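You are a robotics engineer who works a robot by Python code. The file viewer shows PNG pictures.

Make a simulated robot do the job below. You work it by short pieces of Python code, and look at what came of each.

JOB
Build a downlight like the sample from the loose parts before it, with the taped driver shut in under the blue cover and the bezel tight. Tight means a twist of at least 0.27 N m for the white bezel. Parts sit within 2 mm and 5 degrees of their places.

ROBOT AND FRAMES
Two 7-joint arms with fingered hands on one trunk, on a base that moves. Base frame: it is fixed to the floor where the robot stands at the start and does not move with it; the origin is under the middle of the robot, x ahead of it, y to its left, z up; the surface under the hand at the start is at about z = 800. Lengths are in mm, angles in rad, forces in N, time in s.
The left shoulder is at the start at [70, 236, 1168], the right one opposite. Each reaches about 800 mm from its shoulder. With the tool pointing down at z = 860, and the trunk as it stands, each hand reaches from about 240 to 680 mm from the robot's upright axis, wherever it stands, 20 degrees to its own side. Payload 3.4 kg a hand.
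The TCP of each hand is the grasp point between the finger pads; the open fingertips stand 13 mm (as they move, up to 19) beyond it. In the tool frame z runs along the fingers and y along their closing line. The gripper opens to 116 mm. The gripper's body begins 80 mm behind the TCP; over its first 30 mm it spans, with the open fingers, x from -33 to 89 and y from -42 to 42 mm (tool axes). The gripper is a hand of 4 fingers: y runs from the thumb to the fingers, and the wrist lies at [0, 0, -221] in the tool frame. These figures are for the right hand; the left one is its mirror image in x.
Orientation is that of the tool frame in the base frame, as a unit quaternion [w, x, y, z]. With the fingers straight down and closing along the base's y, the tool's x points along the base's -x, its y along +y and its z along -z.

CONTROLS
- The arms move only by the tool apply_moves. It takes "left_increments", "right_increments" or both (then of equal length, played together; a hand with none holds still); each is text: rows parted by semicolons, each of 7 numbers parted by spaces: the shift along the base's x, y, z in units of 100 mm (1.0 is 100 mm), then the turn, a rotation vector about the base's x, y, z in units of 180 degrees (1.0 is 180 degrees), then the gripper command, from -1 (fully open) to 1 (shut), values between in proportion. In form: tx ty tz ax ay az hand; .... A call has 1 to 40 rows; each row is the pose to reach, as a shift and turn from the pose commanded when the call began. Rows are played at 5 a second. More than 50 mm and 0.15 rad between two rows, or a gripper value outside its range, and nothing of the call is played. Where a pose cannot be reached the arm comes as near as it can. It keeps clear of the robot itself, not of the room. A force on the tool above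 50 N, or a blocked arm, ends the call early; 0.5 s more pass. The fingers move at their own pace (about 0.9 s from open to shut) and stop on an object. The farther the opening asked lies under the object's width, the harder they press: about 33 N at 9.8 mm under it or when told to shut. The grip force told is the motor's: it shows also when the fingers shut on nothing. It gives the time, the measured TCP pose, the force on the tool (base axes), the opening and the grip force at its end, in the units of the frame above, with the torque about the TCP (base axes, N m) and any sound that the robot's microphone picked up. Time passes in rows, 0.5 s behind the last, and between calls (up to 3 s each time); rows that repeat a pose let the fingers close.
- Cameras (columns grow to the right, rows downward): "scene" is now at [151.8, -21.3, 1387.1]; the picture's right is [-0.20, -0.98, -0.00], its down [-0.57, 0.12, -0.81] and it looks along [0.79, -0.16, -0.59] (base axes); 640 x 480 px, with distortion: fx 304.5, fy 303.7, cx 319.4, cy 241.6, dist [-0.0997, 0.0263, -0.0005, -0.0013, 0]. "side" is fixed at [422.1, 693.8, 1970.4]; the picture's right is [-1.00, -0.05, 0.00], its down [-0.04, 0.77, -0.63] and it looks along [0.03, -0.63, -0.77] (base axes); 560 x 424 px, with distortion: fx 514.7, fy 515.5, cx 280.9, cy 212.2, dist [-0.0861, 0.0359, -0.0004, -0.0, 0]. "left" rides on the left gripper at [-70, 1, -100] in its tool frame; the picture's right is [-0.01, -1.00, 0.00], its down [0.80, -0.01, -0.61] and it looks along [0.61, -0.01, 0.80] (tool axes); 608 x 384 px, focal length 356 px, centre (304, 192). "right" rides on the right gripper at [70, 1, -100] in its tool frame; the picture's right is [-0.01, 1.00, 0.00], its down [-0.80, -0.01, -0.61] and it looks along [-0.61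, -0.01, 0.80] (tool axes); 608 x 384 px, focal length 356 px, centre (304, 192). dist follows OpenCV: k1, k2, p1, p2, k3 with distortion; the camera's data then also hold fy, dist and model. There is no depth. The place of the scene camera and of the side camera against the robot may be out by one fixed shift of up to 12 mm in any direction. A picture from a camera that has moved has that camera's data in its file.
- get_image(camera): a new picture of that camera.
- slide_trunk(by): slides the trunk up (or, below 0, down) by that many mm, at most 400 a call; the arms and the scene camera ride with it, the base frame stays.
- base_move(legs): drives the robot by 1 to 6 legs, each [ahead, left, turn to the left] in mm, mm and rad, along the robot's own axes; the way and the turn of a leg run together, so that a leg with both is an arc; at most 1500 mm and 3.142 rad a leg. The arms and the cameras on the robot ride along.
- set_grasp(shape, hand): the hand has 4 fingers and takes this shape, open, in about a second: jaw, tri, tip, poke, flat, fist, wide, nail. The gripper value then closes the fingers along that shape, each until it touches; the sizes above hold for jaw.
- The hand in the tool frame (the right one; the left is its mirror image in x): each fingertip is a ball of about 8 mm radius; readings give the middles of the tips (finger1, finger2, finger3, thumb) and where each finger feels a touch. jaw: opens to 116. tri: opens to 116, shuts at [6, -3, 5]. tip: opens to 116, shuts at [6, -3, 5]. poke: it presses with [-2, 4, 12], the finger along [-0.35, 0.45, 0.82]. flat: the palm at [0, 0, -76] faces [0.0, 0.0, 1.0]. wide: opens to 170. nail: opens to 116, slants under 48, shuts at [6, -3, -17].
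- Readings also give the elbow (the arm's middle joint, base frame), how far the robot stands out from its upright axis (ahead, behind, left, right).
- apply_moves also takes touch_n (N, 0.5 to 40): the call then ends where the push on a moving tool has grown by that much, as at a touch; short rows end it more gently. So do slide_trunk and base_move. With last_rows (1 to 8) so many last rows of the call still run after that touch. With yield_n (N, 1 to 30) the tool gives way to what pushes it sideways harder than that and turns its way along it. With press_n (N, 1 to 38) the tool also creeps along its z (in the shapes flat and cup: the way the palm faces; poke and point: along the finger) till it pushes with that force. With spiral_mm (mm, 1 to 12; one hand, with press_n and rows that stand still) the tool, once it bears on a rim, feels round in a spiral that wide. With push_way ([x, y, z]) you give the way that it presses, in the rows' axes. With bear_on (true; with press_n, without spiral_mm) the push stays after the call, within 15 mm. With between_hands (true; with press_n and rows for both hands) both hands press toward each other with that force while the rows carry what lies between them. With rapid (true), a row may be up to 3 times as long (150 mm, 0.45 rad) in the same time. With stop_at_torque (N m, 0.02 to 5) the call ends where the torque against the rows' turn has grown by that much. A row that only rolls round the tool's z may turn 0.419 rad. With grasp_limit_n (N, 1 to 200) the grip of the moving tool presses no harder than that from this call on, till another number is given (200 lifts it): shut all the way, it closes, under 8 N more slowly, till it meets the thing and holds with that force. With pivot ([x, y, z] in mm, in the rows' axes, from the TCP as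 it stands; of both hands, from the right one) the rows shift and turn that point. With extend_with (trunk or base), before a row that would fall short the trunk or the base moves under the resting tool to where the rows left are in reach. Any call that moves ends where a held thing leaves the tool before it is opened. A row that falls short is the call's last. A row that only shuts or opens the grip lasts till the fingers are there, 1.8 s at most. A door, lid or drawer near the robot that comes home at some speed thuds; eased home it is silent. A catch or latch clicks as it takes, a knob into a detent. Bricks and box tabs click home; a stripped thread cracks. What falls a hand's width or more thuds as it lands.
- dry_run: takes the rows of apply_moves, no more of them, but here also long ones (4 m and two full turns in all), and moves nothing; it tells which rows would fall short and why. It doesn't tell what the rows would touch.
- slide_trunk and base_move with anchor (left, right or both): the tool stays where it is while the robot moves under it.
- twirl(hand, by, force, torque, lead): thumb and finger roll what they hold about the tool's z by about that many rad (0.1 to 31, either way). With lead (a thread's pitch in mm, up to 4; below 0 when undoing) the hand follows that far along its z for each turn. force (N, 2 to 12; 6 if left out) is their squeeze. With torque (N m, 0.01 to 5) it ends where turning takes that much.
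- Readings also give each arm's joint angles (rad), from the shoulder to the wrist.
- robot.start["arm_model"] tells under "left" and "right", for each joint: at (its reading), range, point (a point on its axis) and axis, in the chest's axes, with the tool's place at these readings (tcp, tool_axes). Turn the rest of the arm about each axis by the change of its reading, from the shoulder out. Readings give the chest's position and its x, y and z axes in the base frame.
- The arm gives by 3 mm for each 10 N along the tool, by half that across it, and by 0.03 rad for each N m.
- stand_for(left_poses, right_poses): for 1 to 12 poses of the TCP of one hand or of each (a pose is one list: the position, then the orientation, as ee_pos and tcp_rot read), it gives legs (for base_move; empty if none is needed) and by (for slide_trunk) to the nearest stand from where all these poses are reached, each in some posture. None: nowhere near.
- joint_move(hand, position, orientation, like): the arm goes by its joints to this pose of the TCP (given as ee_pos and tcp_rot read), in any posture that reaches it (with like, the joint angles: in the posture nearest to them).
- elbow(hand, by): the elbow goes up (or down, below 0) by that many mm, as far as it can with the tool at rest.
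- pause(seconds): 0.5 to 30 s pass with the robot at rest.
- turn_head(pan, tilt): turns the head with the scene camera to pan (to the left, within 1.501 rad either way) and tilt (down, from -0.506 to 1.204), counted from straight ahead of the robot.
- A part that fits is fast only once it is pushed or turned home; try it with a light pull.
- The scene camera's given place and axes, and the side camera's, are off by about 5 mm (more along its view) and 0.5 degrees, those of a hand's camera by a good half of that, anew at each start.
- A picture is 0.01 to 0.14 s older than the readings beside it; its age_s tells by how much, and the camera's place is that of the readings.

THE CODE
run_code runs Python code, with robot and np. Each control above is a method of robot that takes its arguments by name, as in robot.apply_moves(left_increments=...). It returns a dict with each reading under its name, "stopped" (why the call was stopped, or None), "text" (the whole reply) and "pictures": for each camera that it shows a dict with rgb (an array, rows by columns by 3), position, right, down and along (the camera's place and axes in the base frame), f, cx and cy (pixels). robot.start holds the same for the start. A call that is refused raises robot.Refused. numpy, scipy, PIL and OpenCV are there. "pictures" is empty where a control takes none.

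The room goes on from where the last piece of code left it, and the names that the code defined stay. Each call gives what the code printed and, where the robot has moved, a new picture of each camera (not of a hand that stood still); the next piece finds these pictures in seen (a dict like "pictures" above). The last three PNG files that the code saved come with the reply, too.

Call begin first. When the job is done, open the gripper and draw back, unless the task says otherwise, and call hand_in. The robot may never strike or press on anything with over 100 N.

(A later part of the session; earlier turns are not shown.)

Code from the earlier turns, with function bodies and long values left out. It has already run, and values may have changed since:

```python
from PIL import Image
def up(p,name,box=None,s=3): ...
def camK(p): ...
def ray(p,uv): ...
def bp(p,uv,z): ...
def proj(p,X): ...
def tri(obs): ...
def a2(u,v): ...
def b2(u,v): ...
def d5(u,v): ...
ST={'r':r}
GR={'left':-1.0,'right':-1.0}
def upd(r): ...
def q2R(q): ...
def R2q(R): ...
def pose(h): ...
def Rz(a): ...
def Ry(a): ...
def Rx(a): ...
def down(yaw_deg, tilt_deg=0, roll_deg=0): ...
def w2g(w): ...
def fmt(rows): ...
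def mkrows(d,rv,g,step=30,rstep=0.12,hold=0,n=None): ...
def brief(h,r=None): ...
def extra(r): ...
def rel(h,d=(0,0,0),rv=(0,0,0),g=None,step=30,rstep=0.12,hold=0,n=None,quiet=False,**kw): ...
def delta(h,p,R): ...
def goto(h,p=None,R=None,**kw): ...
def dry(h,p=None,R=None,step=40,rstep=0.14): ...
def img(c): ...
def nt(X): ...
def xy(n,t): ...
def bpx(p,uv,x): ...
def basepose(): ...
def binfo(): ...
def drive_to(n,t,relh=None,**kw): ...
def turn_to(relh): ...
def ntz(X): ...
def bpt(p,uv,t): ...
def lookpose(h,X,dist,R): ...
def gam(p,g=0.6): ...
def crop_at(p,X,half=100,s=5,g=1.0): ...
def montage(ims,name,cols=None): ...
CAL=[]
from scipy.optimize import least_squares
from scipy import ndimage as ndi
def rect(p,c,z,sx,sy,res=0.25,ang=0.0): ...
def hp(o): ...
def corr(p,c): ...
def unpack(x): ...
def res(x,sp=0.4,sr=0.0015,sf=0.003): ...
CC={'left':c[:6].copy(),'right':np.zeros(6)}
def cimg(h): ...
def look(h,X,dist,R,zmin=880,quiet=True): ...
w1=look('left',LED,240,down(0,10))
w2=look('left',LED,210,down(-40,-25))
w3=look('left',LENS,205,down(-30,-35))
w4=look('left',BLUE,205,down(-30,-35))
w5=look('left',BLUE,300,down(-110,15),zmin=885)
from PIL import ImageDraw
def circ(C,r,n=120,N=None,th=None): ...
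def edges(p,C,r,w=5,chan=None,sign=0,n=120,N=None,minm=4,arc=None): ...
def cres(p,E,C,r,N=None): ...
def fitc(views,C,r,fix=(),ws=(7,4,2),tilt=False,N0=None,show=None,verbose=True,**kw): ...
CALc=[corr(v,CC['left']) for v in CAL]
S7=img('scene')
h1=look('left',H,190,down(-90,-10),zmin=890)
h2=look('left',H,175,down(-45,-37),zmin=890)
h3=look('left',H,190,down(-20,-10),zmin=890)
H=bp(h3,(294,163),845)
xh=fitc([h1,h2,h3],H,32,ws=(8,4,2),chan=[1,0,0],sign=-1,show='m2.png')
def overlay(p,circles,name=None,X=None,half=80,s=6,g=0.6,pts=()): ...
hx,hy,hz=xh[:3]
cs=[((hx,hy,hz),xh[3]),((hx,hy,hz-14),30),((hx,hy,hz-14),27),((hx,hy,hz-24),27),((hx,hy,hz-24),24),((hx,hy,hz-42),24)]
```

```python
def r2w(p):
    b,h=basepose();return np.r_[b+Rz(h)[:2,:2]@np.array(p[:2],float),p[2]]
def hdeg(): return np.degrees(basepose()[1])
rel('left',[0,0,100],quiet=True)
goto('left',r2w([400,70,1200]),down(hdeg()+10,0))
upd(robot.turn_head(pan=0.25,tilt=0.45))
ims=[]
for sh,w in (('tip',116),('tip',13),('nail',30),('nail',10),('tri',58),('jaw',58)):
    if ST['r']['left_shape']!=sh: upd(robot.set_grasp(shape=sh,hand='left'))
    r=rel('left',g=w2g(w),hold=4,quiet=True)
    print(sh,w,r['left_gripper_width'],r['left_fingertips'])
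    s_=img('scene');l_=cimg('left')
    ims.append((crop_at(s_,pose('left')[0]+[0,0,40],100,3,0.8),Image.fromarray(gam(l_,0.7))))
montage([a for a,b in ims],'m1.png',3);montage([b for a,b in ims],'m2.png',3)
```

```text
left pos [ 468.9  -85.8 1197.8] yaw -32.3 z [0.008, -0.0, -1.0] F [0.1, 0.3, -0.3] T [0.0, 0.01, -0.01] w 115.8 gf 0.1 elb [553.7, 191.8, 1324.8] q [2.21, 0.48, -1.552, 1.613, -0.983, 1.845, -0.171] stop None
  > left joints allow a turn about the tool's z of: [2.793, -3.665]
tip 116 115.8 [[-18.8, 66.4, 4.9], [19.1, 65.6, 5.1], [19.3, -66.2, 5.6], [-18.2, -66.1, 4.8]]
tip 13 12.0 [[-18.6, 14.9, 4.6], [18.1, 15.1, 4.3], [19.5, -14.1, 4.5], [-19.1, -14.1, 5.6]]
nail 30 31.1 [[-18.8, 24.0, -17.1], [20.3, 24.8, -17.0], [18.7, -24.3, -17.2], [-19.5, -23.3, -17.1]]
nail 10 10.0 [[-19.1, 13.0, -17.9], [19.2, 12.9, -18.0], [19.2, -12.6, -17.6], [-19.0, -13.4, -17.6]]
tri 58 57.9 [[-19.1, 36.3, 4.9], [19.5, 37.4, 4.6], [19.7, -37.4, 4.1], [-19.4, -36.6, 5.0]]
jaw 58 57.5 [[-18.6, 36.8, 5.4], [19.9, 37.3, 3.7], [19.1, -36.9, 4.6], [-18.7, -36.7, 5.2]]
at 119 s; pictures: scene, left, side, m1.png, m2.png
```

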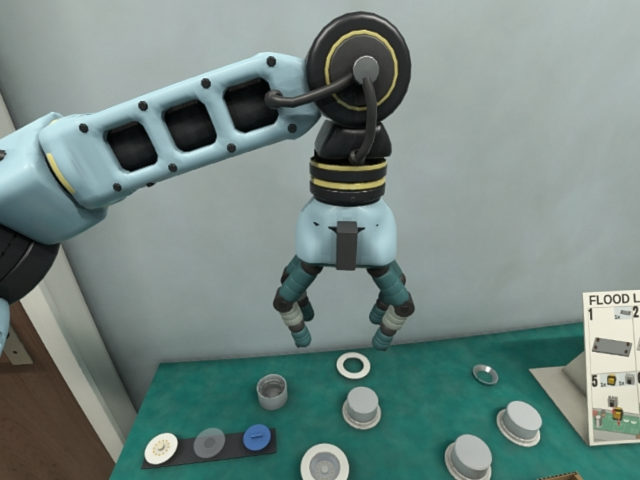

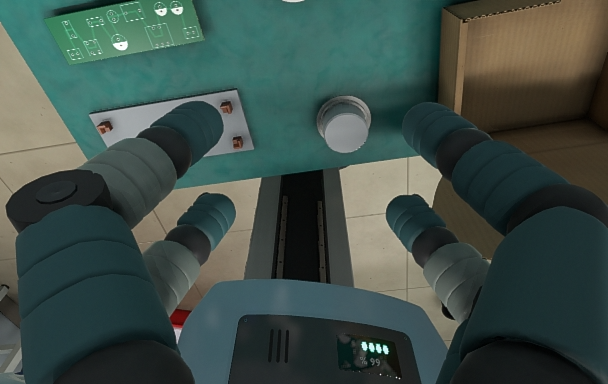

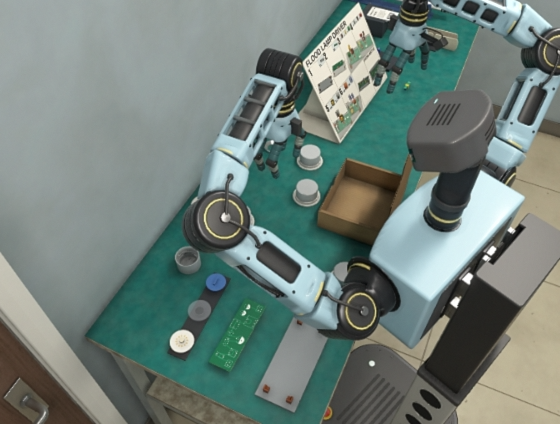

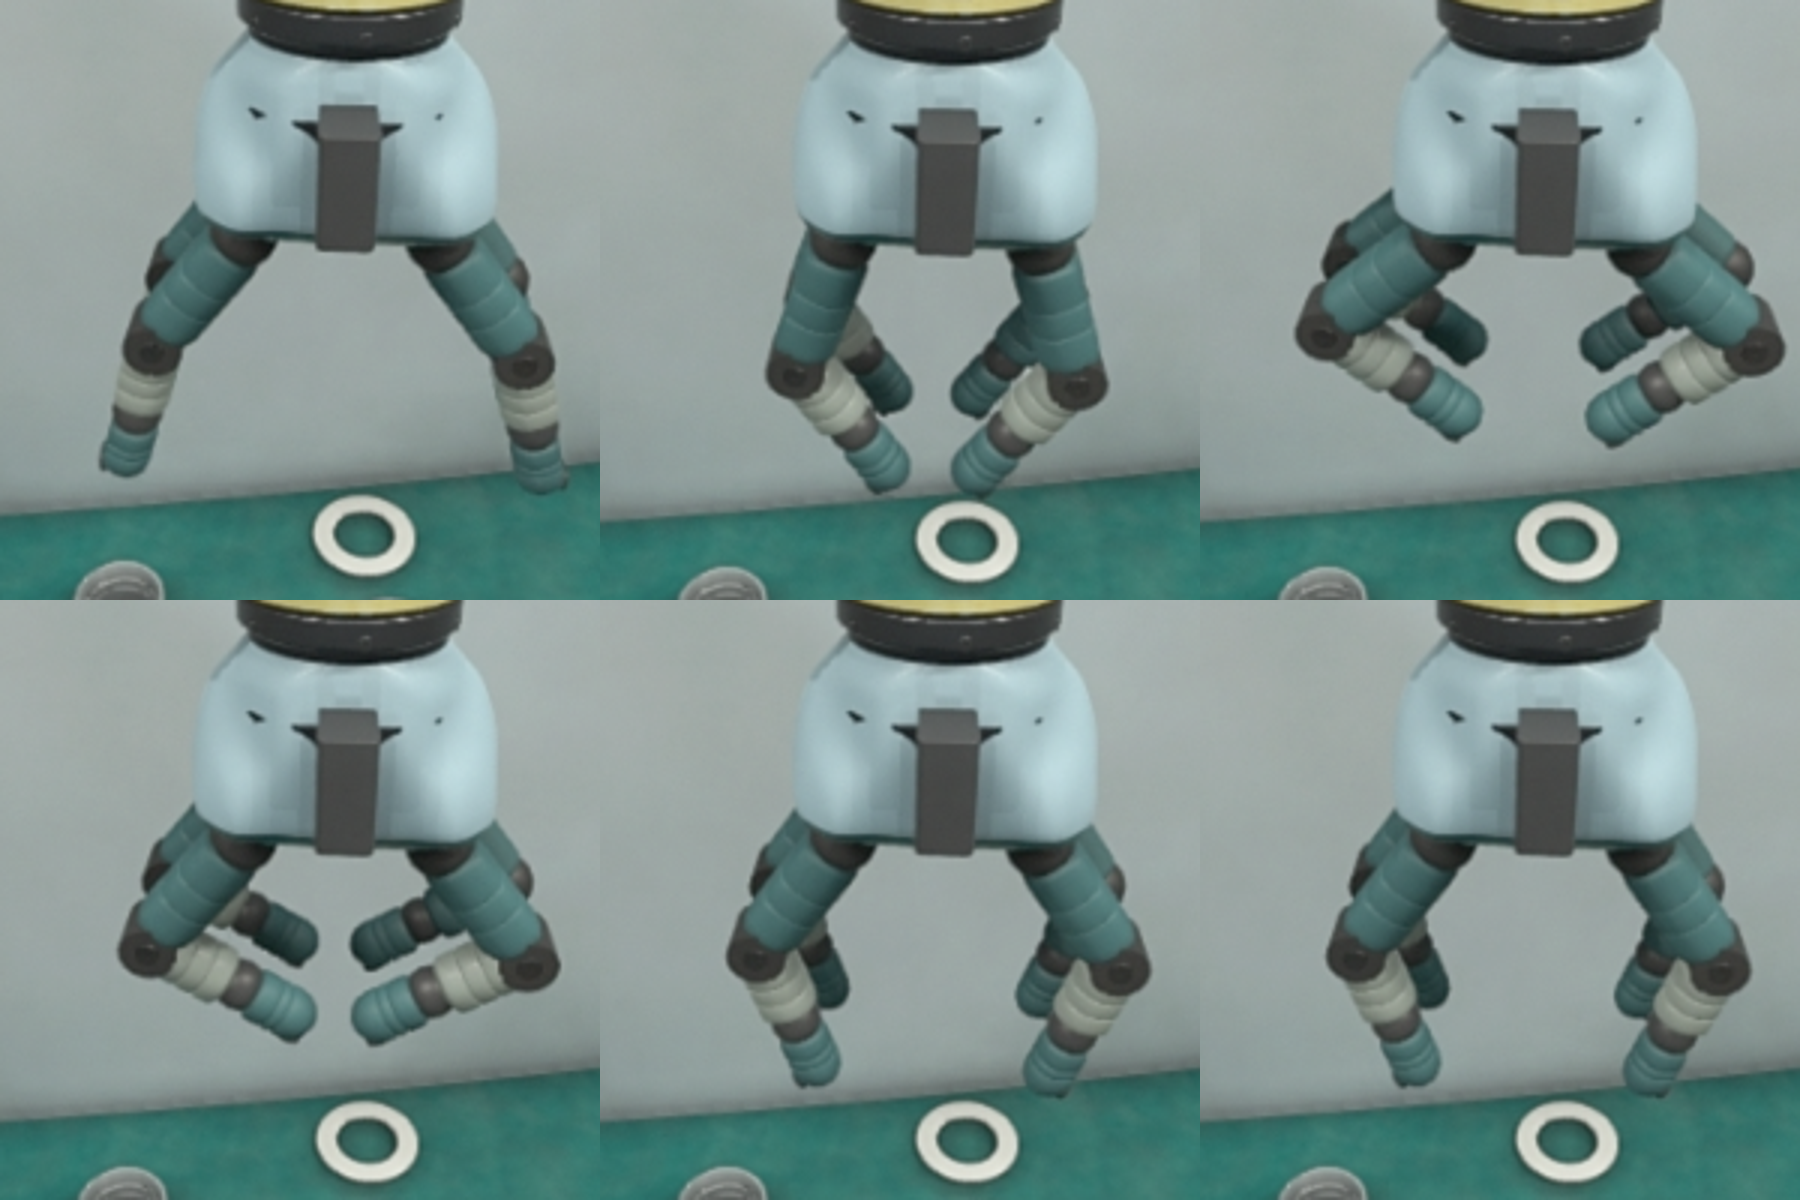

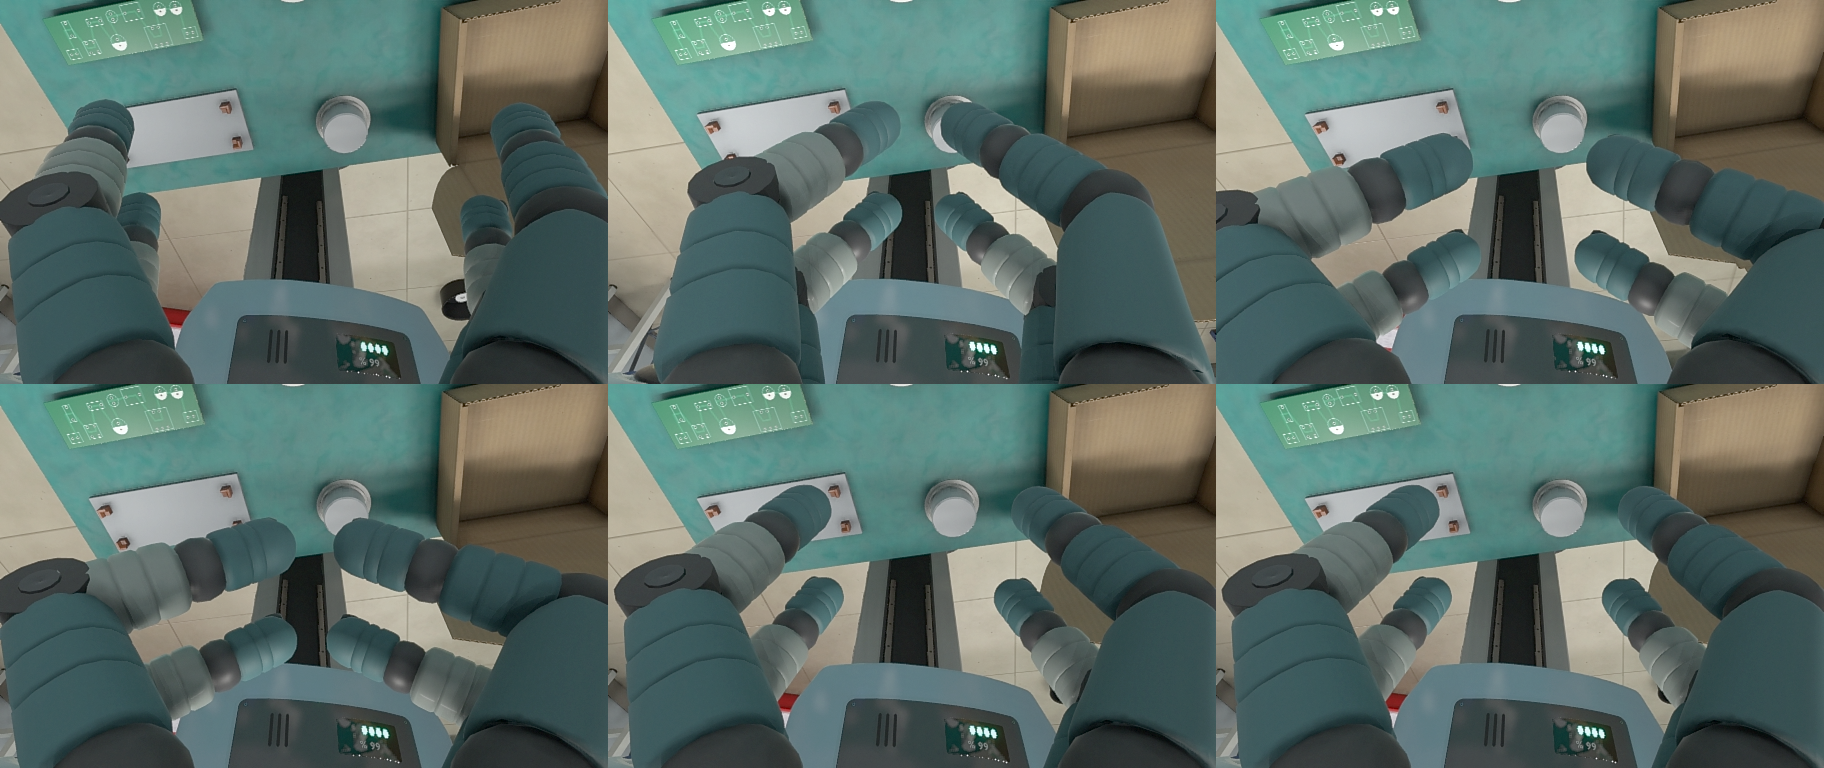

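```python
ims=[]
for sh,g in (('flat',-1),('flat',0.3),('flat',1),('poke',-1),('poke',1),('wide',0.85),('wide',0.3),('fist',-1),('fist',1)):
    if ST['r']['left_shape']!=sh: upd(robot.set_grasp(shape=sh,hand='left'))
    r=rel('left',g=g,hold=5,quiet=True)
    print(sh,g,r['left_gripper_width'],r['left_grasp_force'],r['left_fingertips'])
    s_=img('scene');l_=cimg('left')
    ims.append((crop_at(s_,pose('left')[0]+[0,0,40],100,3,0.8),Image.fromarray(gam(l_,0.7))))
upd(robot.set_grasp(shape='jaw',hand='left'));GR['left']=-1
montage([a for a,b in ims],'m1.png',3);montage([b for a,b in ims],'m2.png',3)
```

```text
flat -1 0.0 0.0 [[-18.9, 30.0, 15.0], [19.2, 10.6, 13.2], [19.1, -10.9, 13.4], [-19.4, 19.1, 3.1]]
flat 0.3 0.0 0.0 [[-18.9, 30.0, 15.0], [19.2, 10.6, 13.2], [19.1, -10.9, 13.4], [-19.4, 19.1, 3.1]]
flat 1 0.0 0.0 [[-18.9, 30.0, 15.0], [19.2, 10.6, 13.2], [19.1, -10.9, 13.4], [-19.4, 19.1, 3.1]]
poke -1 0.0 0.0 [[-19.0, 12.8, -20.6], [19.1, 13.5, -20.4], [18.8, -12.4, -20.9], [-1.6, 1.0, 5.6]]
poke 1 0.0 0.0 [[-19.0, 12.8, -20.6], [19.1, 13.5, -20.4], [18.8, -12.4, -20.9], [-1.6, 1.0, 5.6]]
wide 0.85 12.3 0.0 [[-18.9, 13.4, 5.1], [19.2, 14.4, 5.2], [19.6, -14.2, 5.2], [-18.9, -14.6, 5.0]]
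wide 0.3 58.6 0.0 [[-18.4, 38.0, 4.5], [19.1, 37.1, 5.7], [18.8, -36.9, 5.0], [-19.2, -36.9, 4.8]]
fist -1 0.2 0.1 [[-18.4, -28.6, -19.3], [18.9, -2.1, -5.1], [19.2, -8.1, 0.6], [-18.9, -36.6, 11.6]]
fist 1 0.2 0.0 [[-19.3, -29.2, -19.9], [18.9, -2.1, -5.1], [19.2, -8.1, 0.6], [-19.1, -36.8, 11.9]]
at 146 s; pictures: scene, left, side, m1.png, m2.png
```

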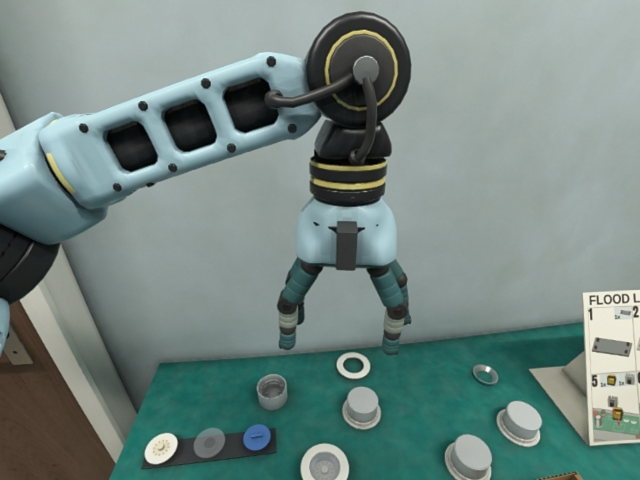

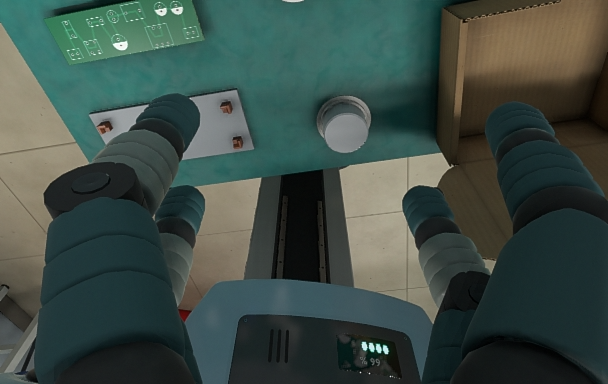

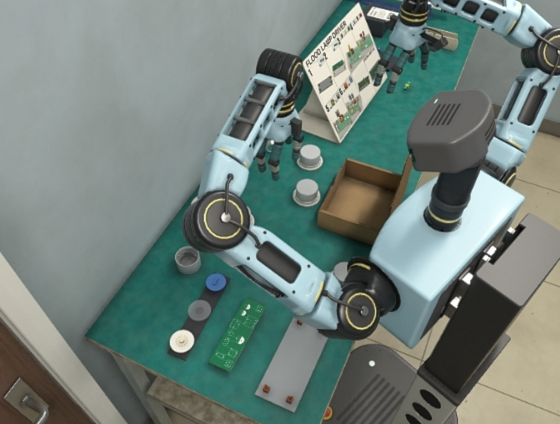

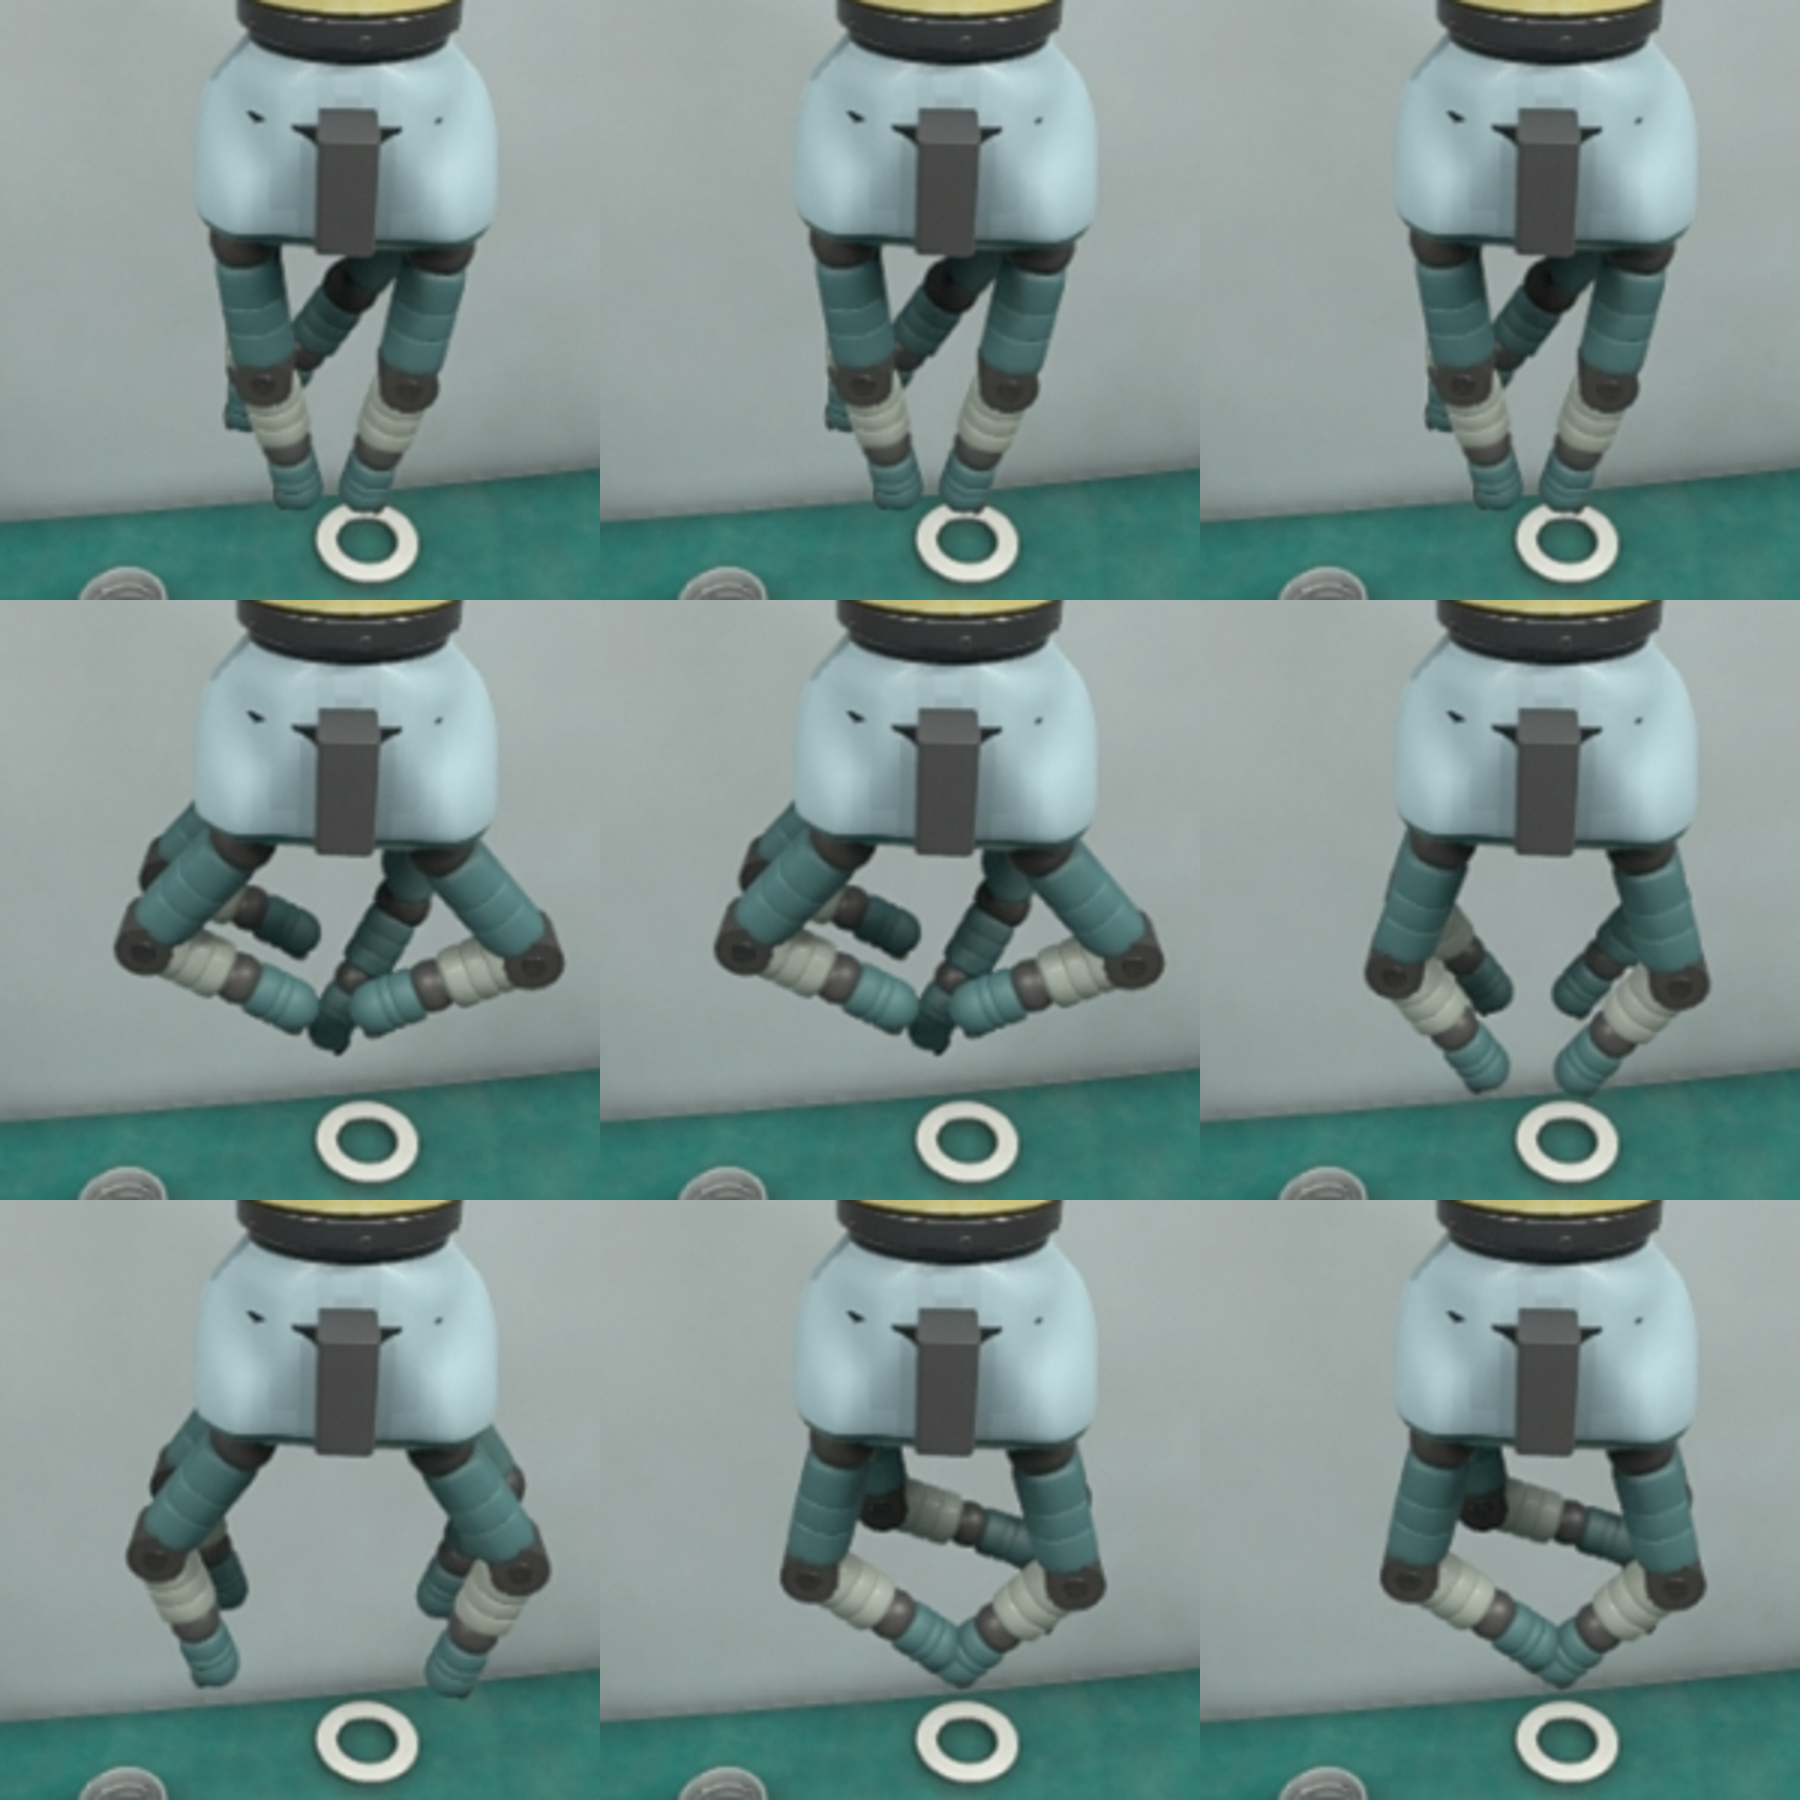

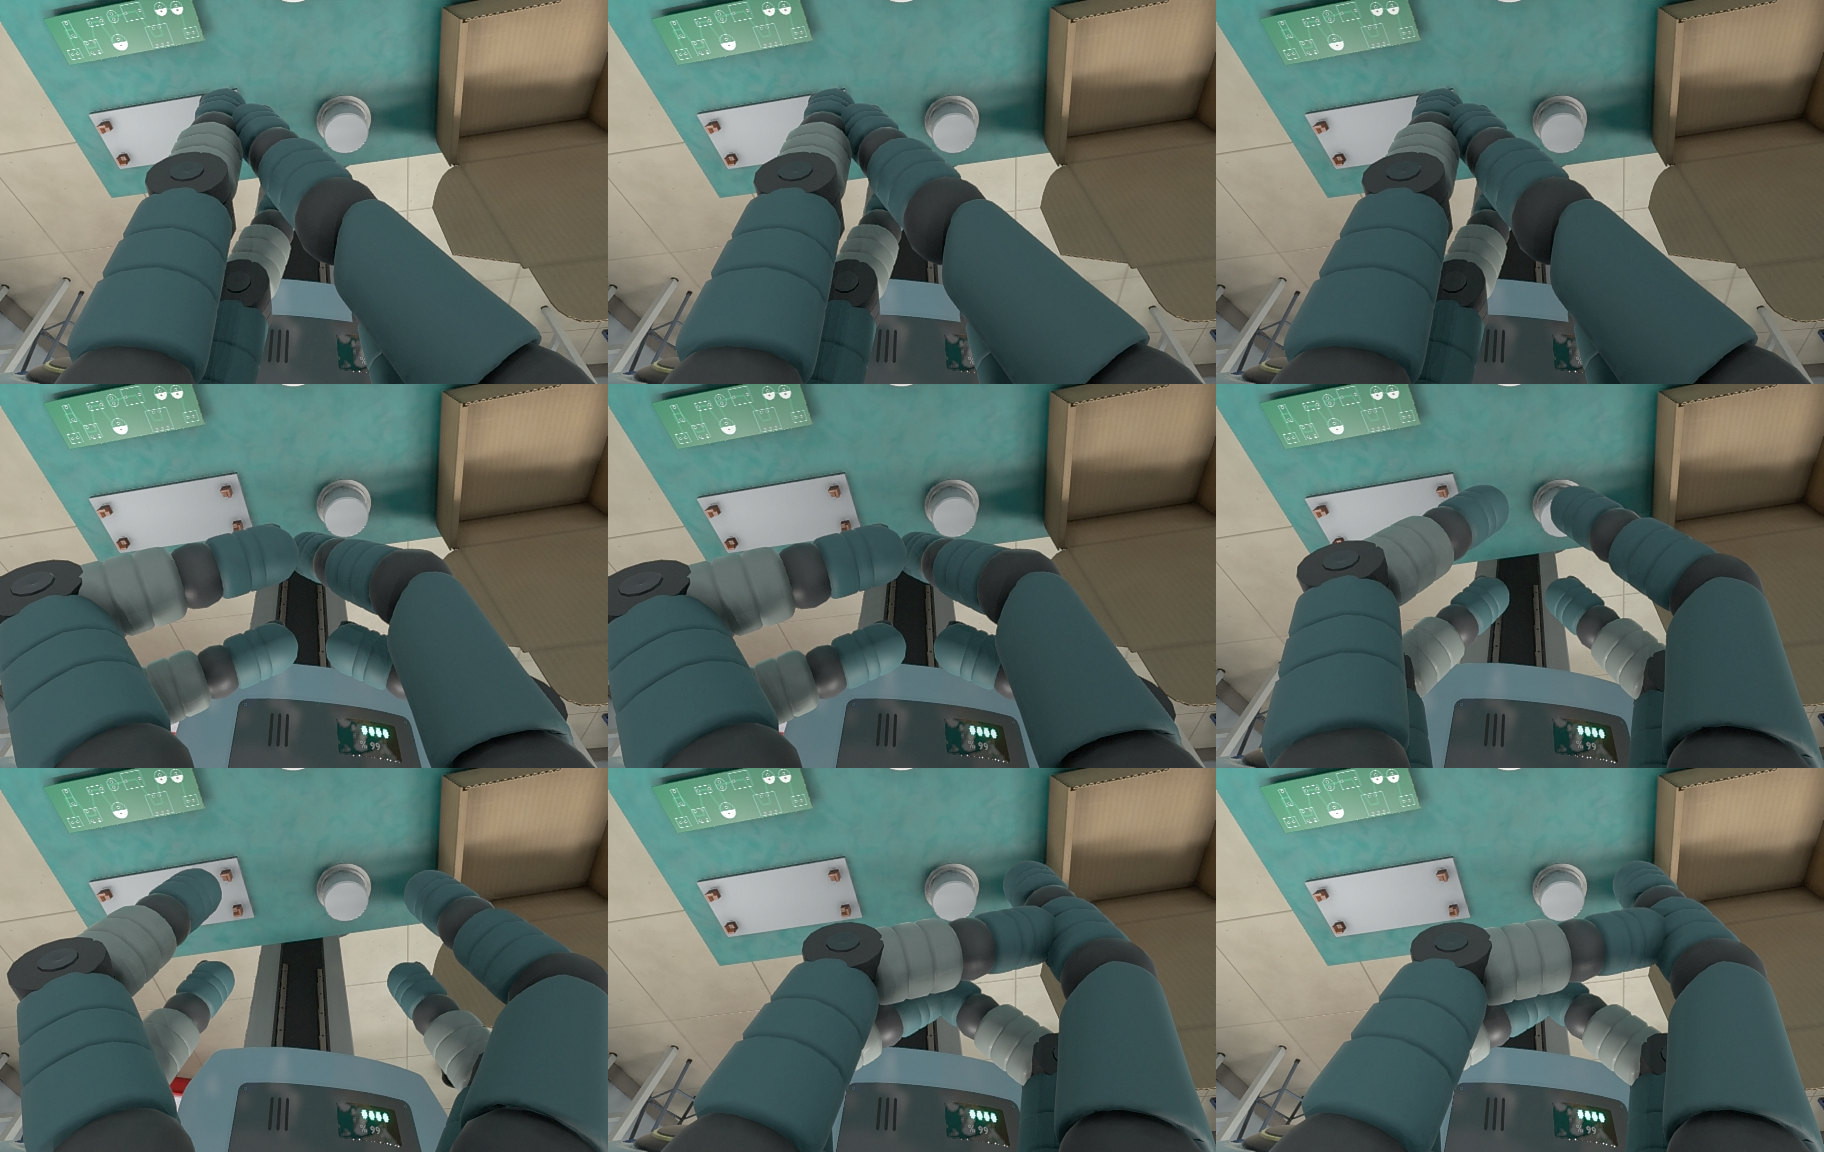

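```python
r=rel('left',g=-1,hold=4)
r=drive_to(-150,130,0)
r=drive_to(-150,-1000)
r=upd(robot.turn_head(pan=-0.2,tilt=0.8))
S8=img('scene');up(S8,'m1.png',None,2.5)
```

```text
left pos [ 469.5  -84.4 1200.1] yaw -32.4 z [0.005, 0.003, -1.0] F [0.4, 0.8, -0.5] T [0.02, -0.01, -0.01] w 115.4 gf 0.1 elb [553.9, 191.0, 1324.9] q [2.21, 0.482, -1.55, 1.611, -0.981, 1.848, -0.173] stop None
  > left_mean force: [-0.13, -0.05, -0.11]
  > right_mean force: [-0.07, 0.11, 0.04]
  > left joints allow a turn about the tool's z of: [2.793, -3.665]
base xy [-92.9 175. ] nt [-152.58  126.39] rel heading -0.1 chest [-90.7, 174.2, 1170.2] out [495.0, 263.0, 398.0, 488.0]
stopped None
base xy [-514.9 -868.3] nt [-145.17 -999.  ] rel heading 0.6 chest [-512.5, -873.5, 1170.7] out [495.0, 263.0, 399.0, 487.0]
stopped None
at 158 s; pictures: scene, right, left, side, m1.png
```

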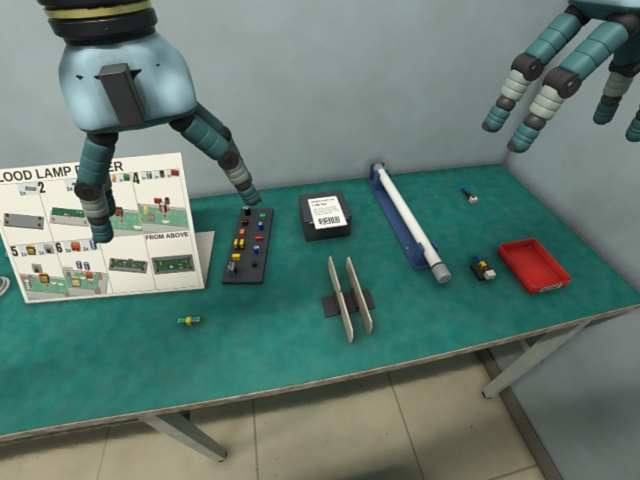

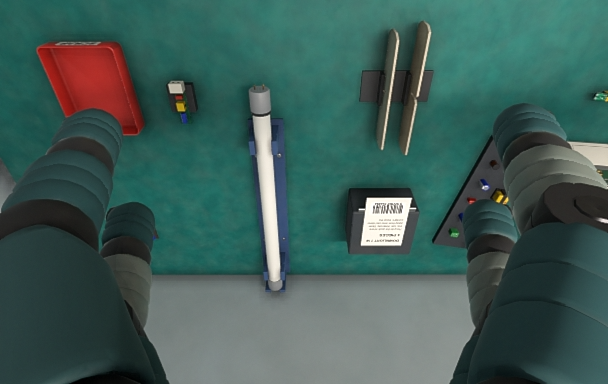

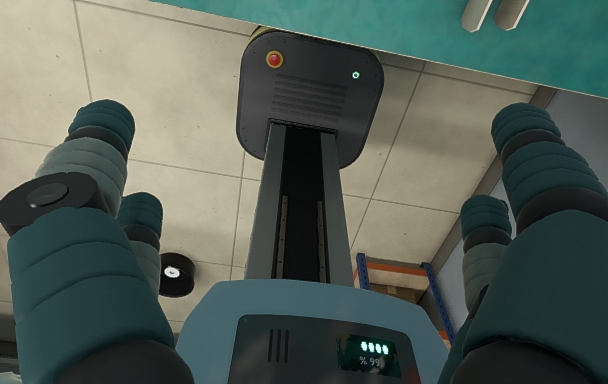

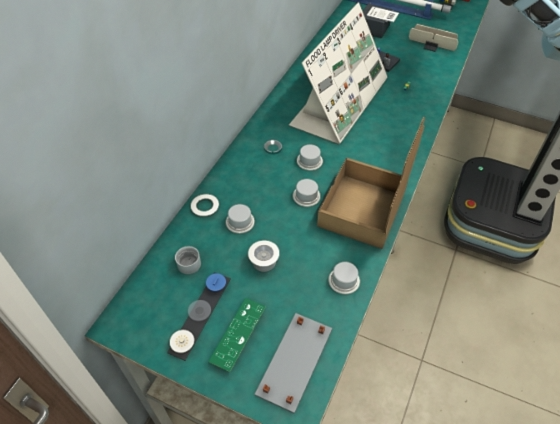

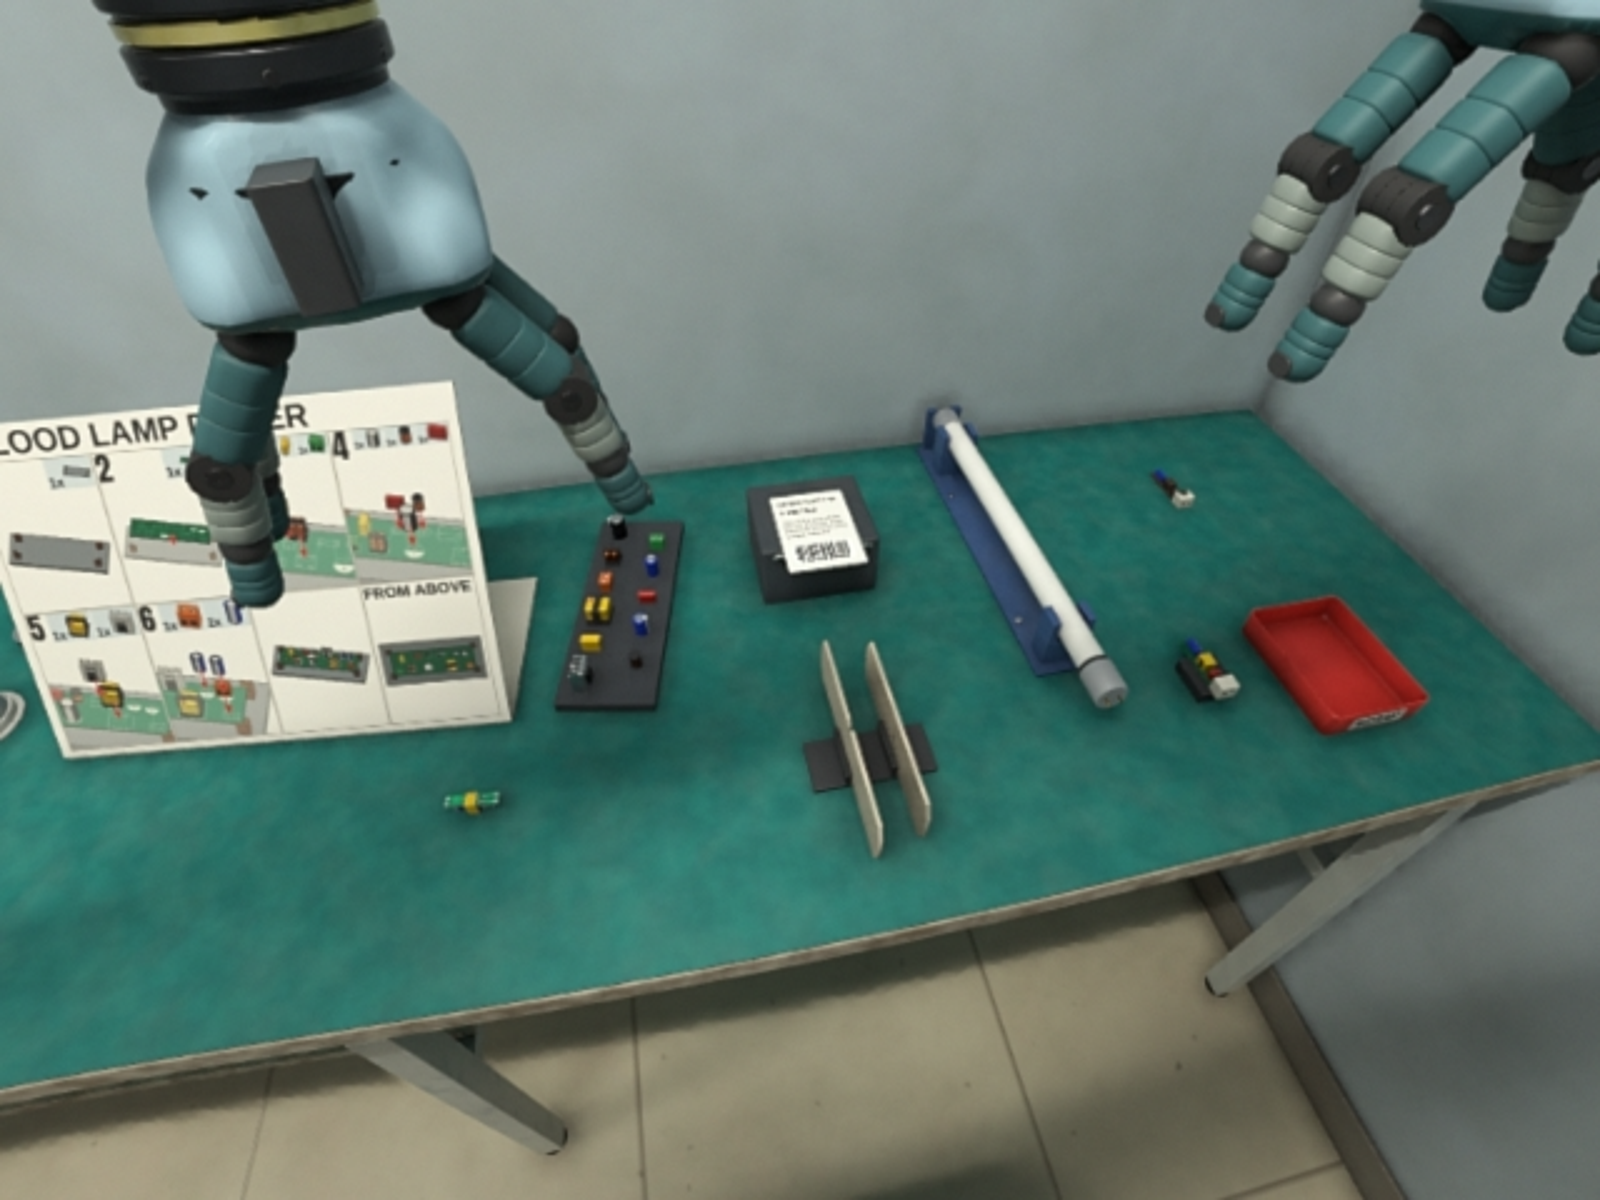

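```python
R8=img('right')
Image.fromarray(R8['rgb']).crop((330,170,440,270)).rotate(180).resize((880,800),Image.BICUBIC).save('m2.png')
r=drive_to(-80,-1020)
S9=img('scene')
DR=bp(S8,(188.5,321),806);print(DR,ntz(DR))
TA=-22.4
goto('left',np.r_[xy(340,-850),1050],down(TA-45,-10))
d1=look('left',DR,210,down(TA-85,-10),zmin=870)
d2=look('left',DR,185,down(TA-45,-30),zmin=865)
d3=look('left',DR,200,down(TA,-5),zmin=865)
montage([crop_at(v,DR,55,5.5,0.75) for v in (d1,d2,d3) if v is not None],'m1.png',3)
brief('left')
```

```text
base xy [-463.3 -917.2] nt [  -78.82 -1024.54] rel heading 0.7 chest [-462.4, -917.3, 1170.8] out [496.0, 263.0, 398.0, 488.0]
stopped None
[  26.12 -885.65  806.  ] [ 361.64 -808.87  806.  ]
left pos [  -9.7 -914.5 1049.2] yaw -67.6 z [0.063, -0.164, -0.984] F [-0.7, 0.0, 0.8] T [-0.04, -0.02, 0.0] w 115.4 gf 0.0 elb [-82.2, -581.0, 1217.7] q [1.871, 1.016, -1.58, 2.096, -1.356, 1.532, -1.276] stop None
  > left joints allow a turn about the tool's z of: [1.745, -4.363]
left pos [  68.4 -903.4  869.6] yaw -22.2 z [0.083, -0.035, -0.996] F [-0.1, -0.4, -0.8] T [0.0, -0.02, 0.0] w 115.4 gf 0.1 elb [-59.9, -616.6, 1151.7] q [1.515, 0.887, -1.731, 1.794, -1.726, 1.323, -0.644] stop None
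at 170 s; pictures: scene, right, left, side, m2.png, m1.png
```

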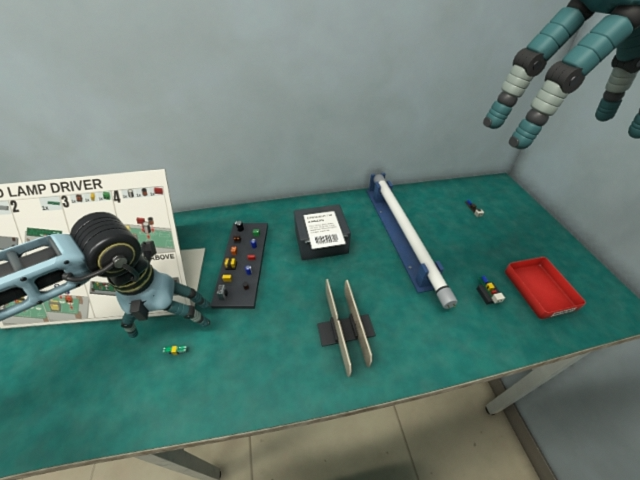

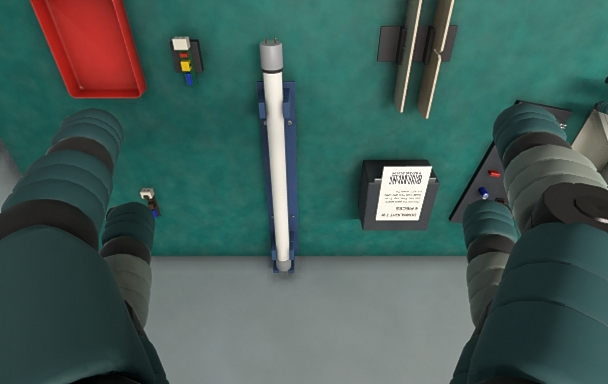

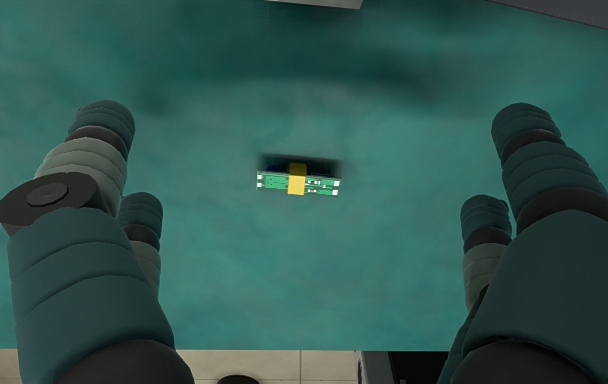

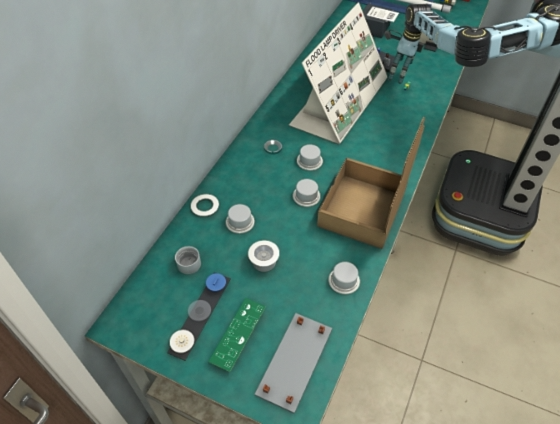

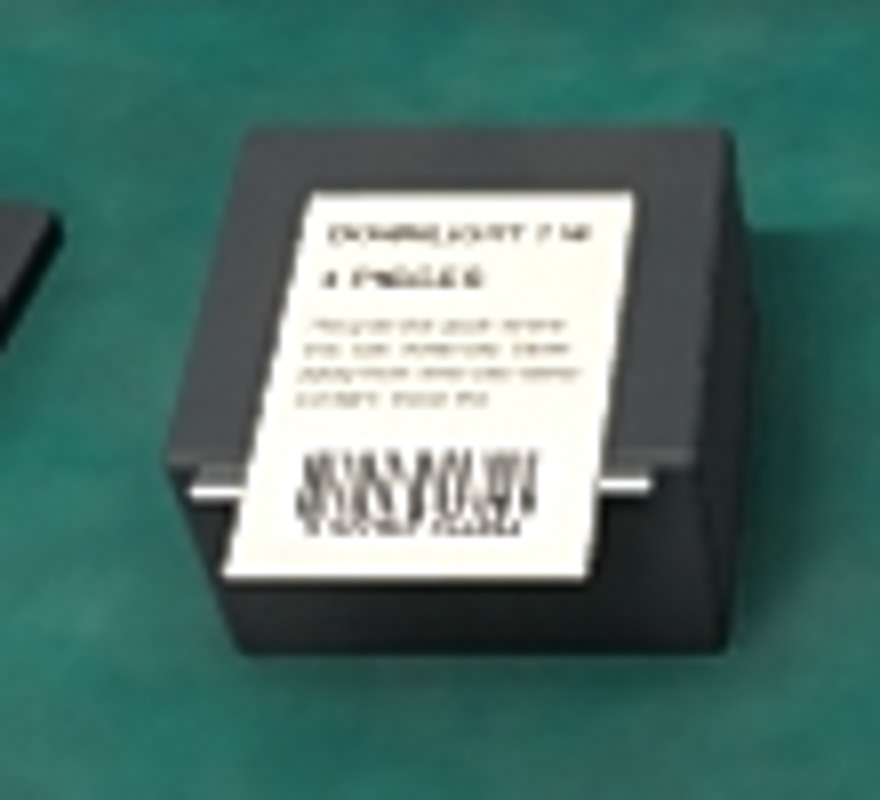

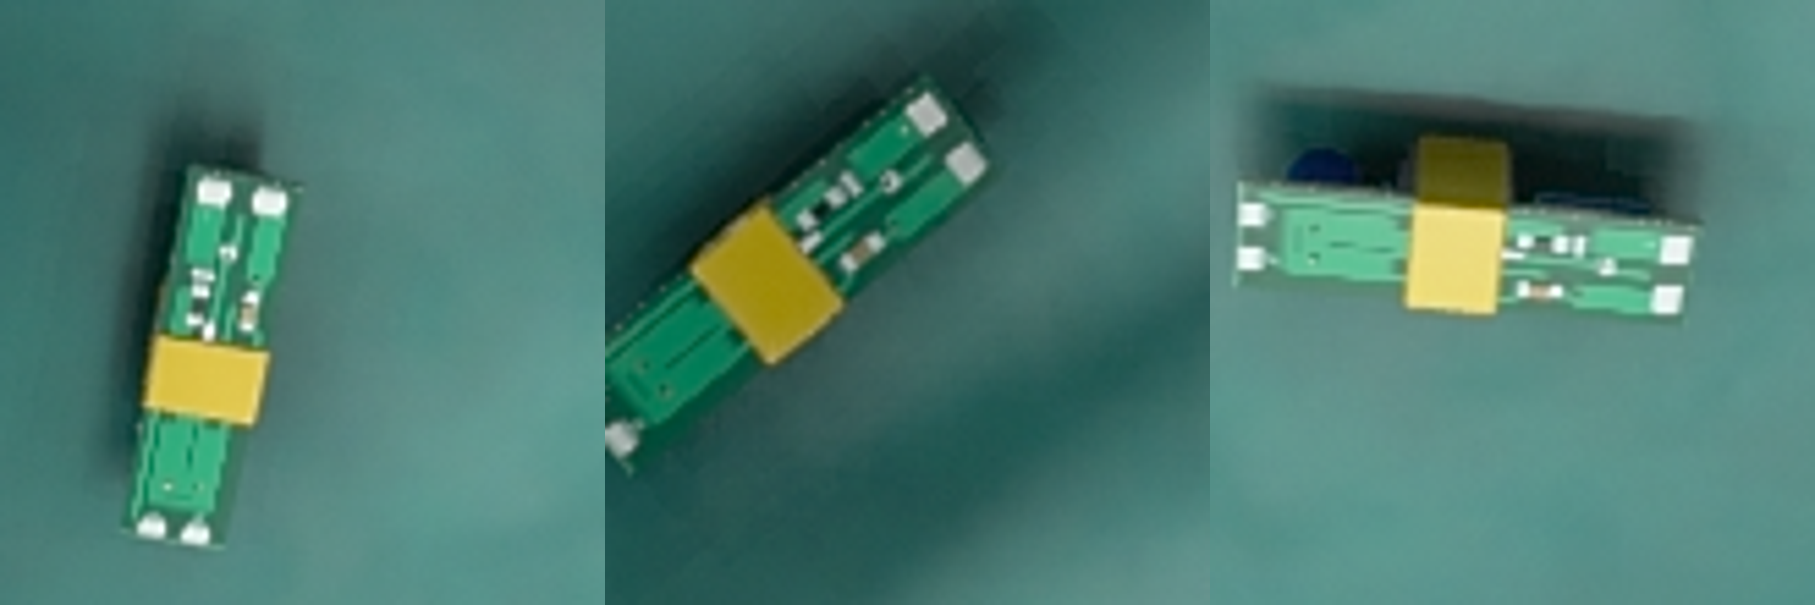

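```python
def uncrop(p,X,half,s,q):
    u,v=np.round(proj(p,X)).astype(int);return (u-half+q[0]/s-0.5,v-half+q[1]/s-0.5)
pts={'A':[(189,165),(926-605,76),(1702-1210,224)],'B':[(304,186),(1000-605,162),(1684-1210,320)],'C':[(224,549),(630-605,473),(1233-1210,288)],'D':[(120,531),None,(1239-1210,183)],
 't1':[(153,336),(765-605,205),(1506-1210,209)],'t2':[(270,352),(845-605,302),(1497-1210,314)],'t3':[(256,425),(772-605,364),(1405-1210,309)],'t4':[(144,408),(690-605,266),(1412-1210,204)]}
DP={}
for k,q in pts.items():
    X,e=tri([(v,uncrop(v,DR,55,5.5,qq)) for v,qq in zip((d1,d2,d3),q) if qq]);DP[k]=X;print(k,X,e)
print('len',np.linalg.norm(DP['A']-DP['D']),np.linalg.norm(DP['B']-DP['C']),'wid',np.linalg.norm(DP['A']-DP['B']),np.linalg.norm(DP['C']-DP['D']),'tape',np.linalg.norm(DP['t1']-DP['t2']),np.linalg.norm(DP['t2']-DP['t3']))
DC=np.mean([DP[k] for k in 'ABCD'],0);ax=DP['A']+DP['B']-DP['C']-DP['D'];print(DC,np.degrees(np.arctan2(ax[1],ax[0])),np.mean([DP[k] for k in('t1','t2','t3','t4')],0))
Image.fromarray(gam(d3,0.5)).crop((245,140,355,215)).resize((1650,1125),Image.BICUBIC).save('m1.png')
```

```text
A [  32.43 -906.93  812.47] [array([-1.2,  0.7]), array([ 2.8, -0.3]), array([-1.3, -0.6])]
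B [  22.63 -901.88  812.62] [array([-2.4,  0.3]), array([3.3, 0.9]), array([-1. , -0.6])]
C [  43.15 -862.24  813.21] [array([-1.4,  0.9]), array([3.1, 0.2]), array([-0.9, -0.8])]
D [  52.54 -867.83  812.51] [array([-0.1, -0.1]), array([-0.1,  0.1])]
t1 [  41.61 -890.34  813.89] [array([-1. ,  0.5]), array([ 2.3, -0.2]), array([-1.1, -0.4])]
t2 [  30.96 -885.    813.75] [array([-1.6,  0.6]), array([3.2, 0.1]), array([-1.3, -0.6])]
t3 [  34.94 -876.99  813.87] [array([-1.6,  0.7]), array([3.1, 0.2]), array([-1.1, -0.7])]
t4 [  45.51 -882.38  813.87] [array([-1.4,  0.7]), array([2.7, 0.2]), array([-0.9, -0.6])]
len 43.96752491038686 44.64111979321072 wid 11.021030106040685 10.94502267654845 tape 11.915845198987679 8.947035356540114
[  37.69 -884.72  812.7 ] -117.2943068449086 [  38.26 -883.68  813.85]
at 170 s; pictures: m1.png
```

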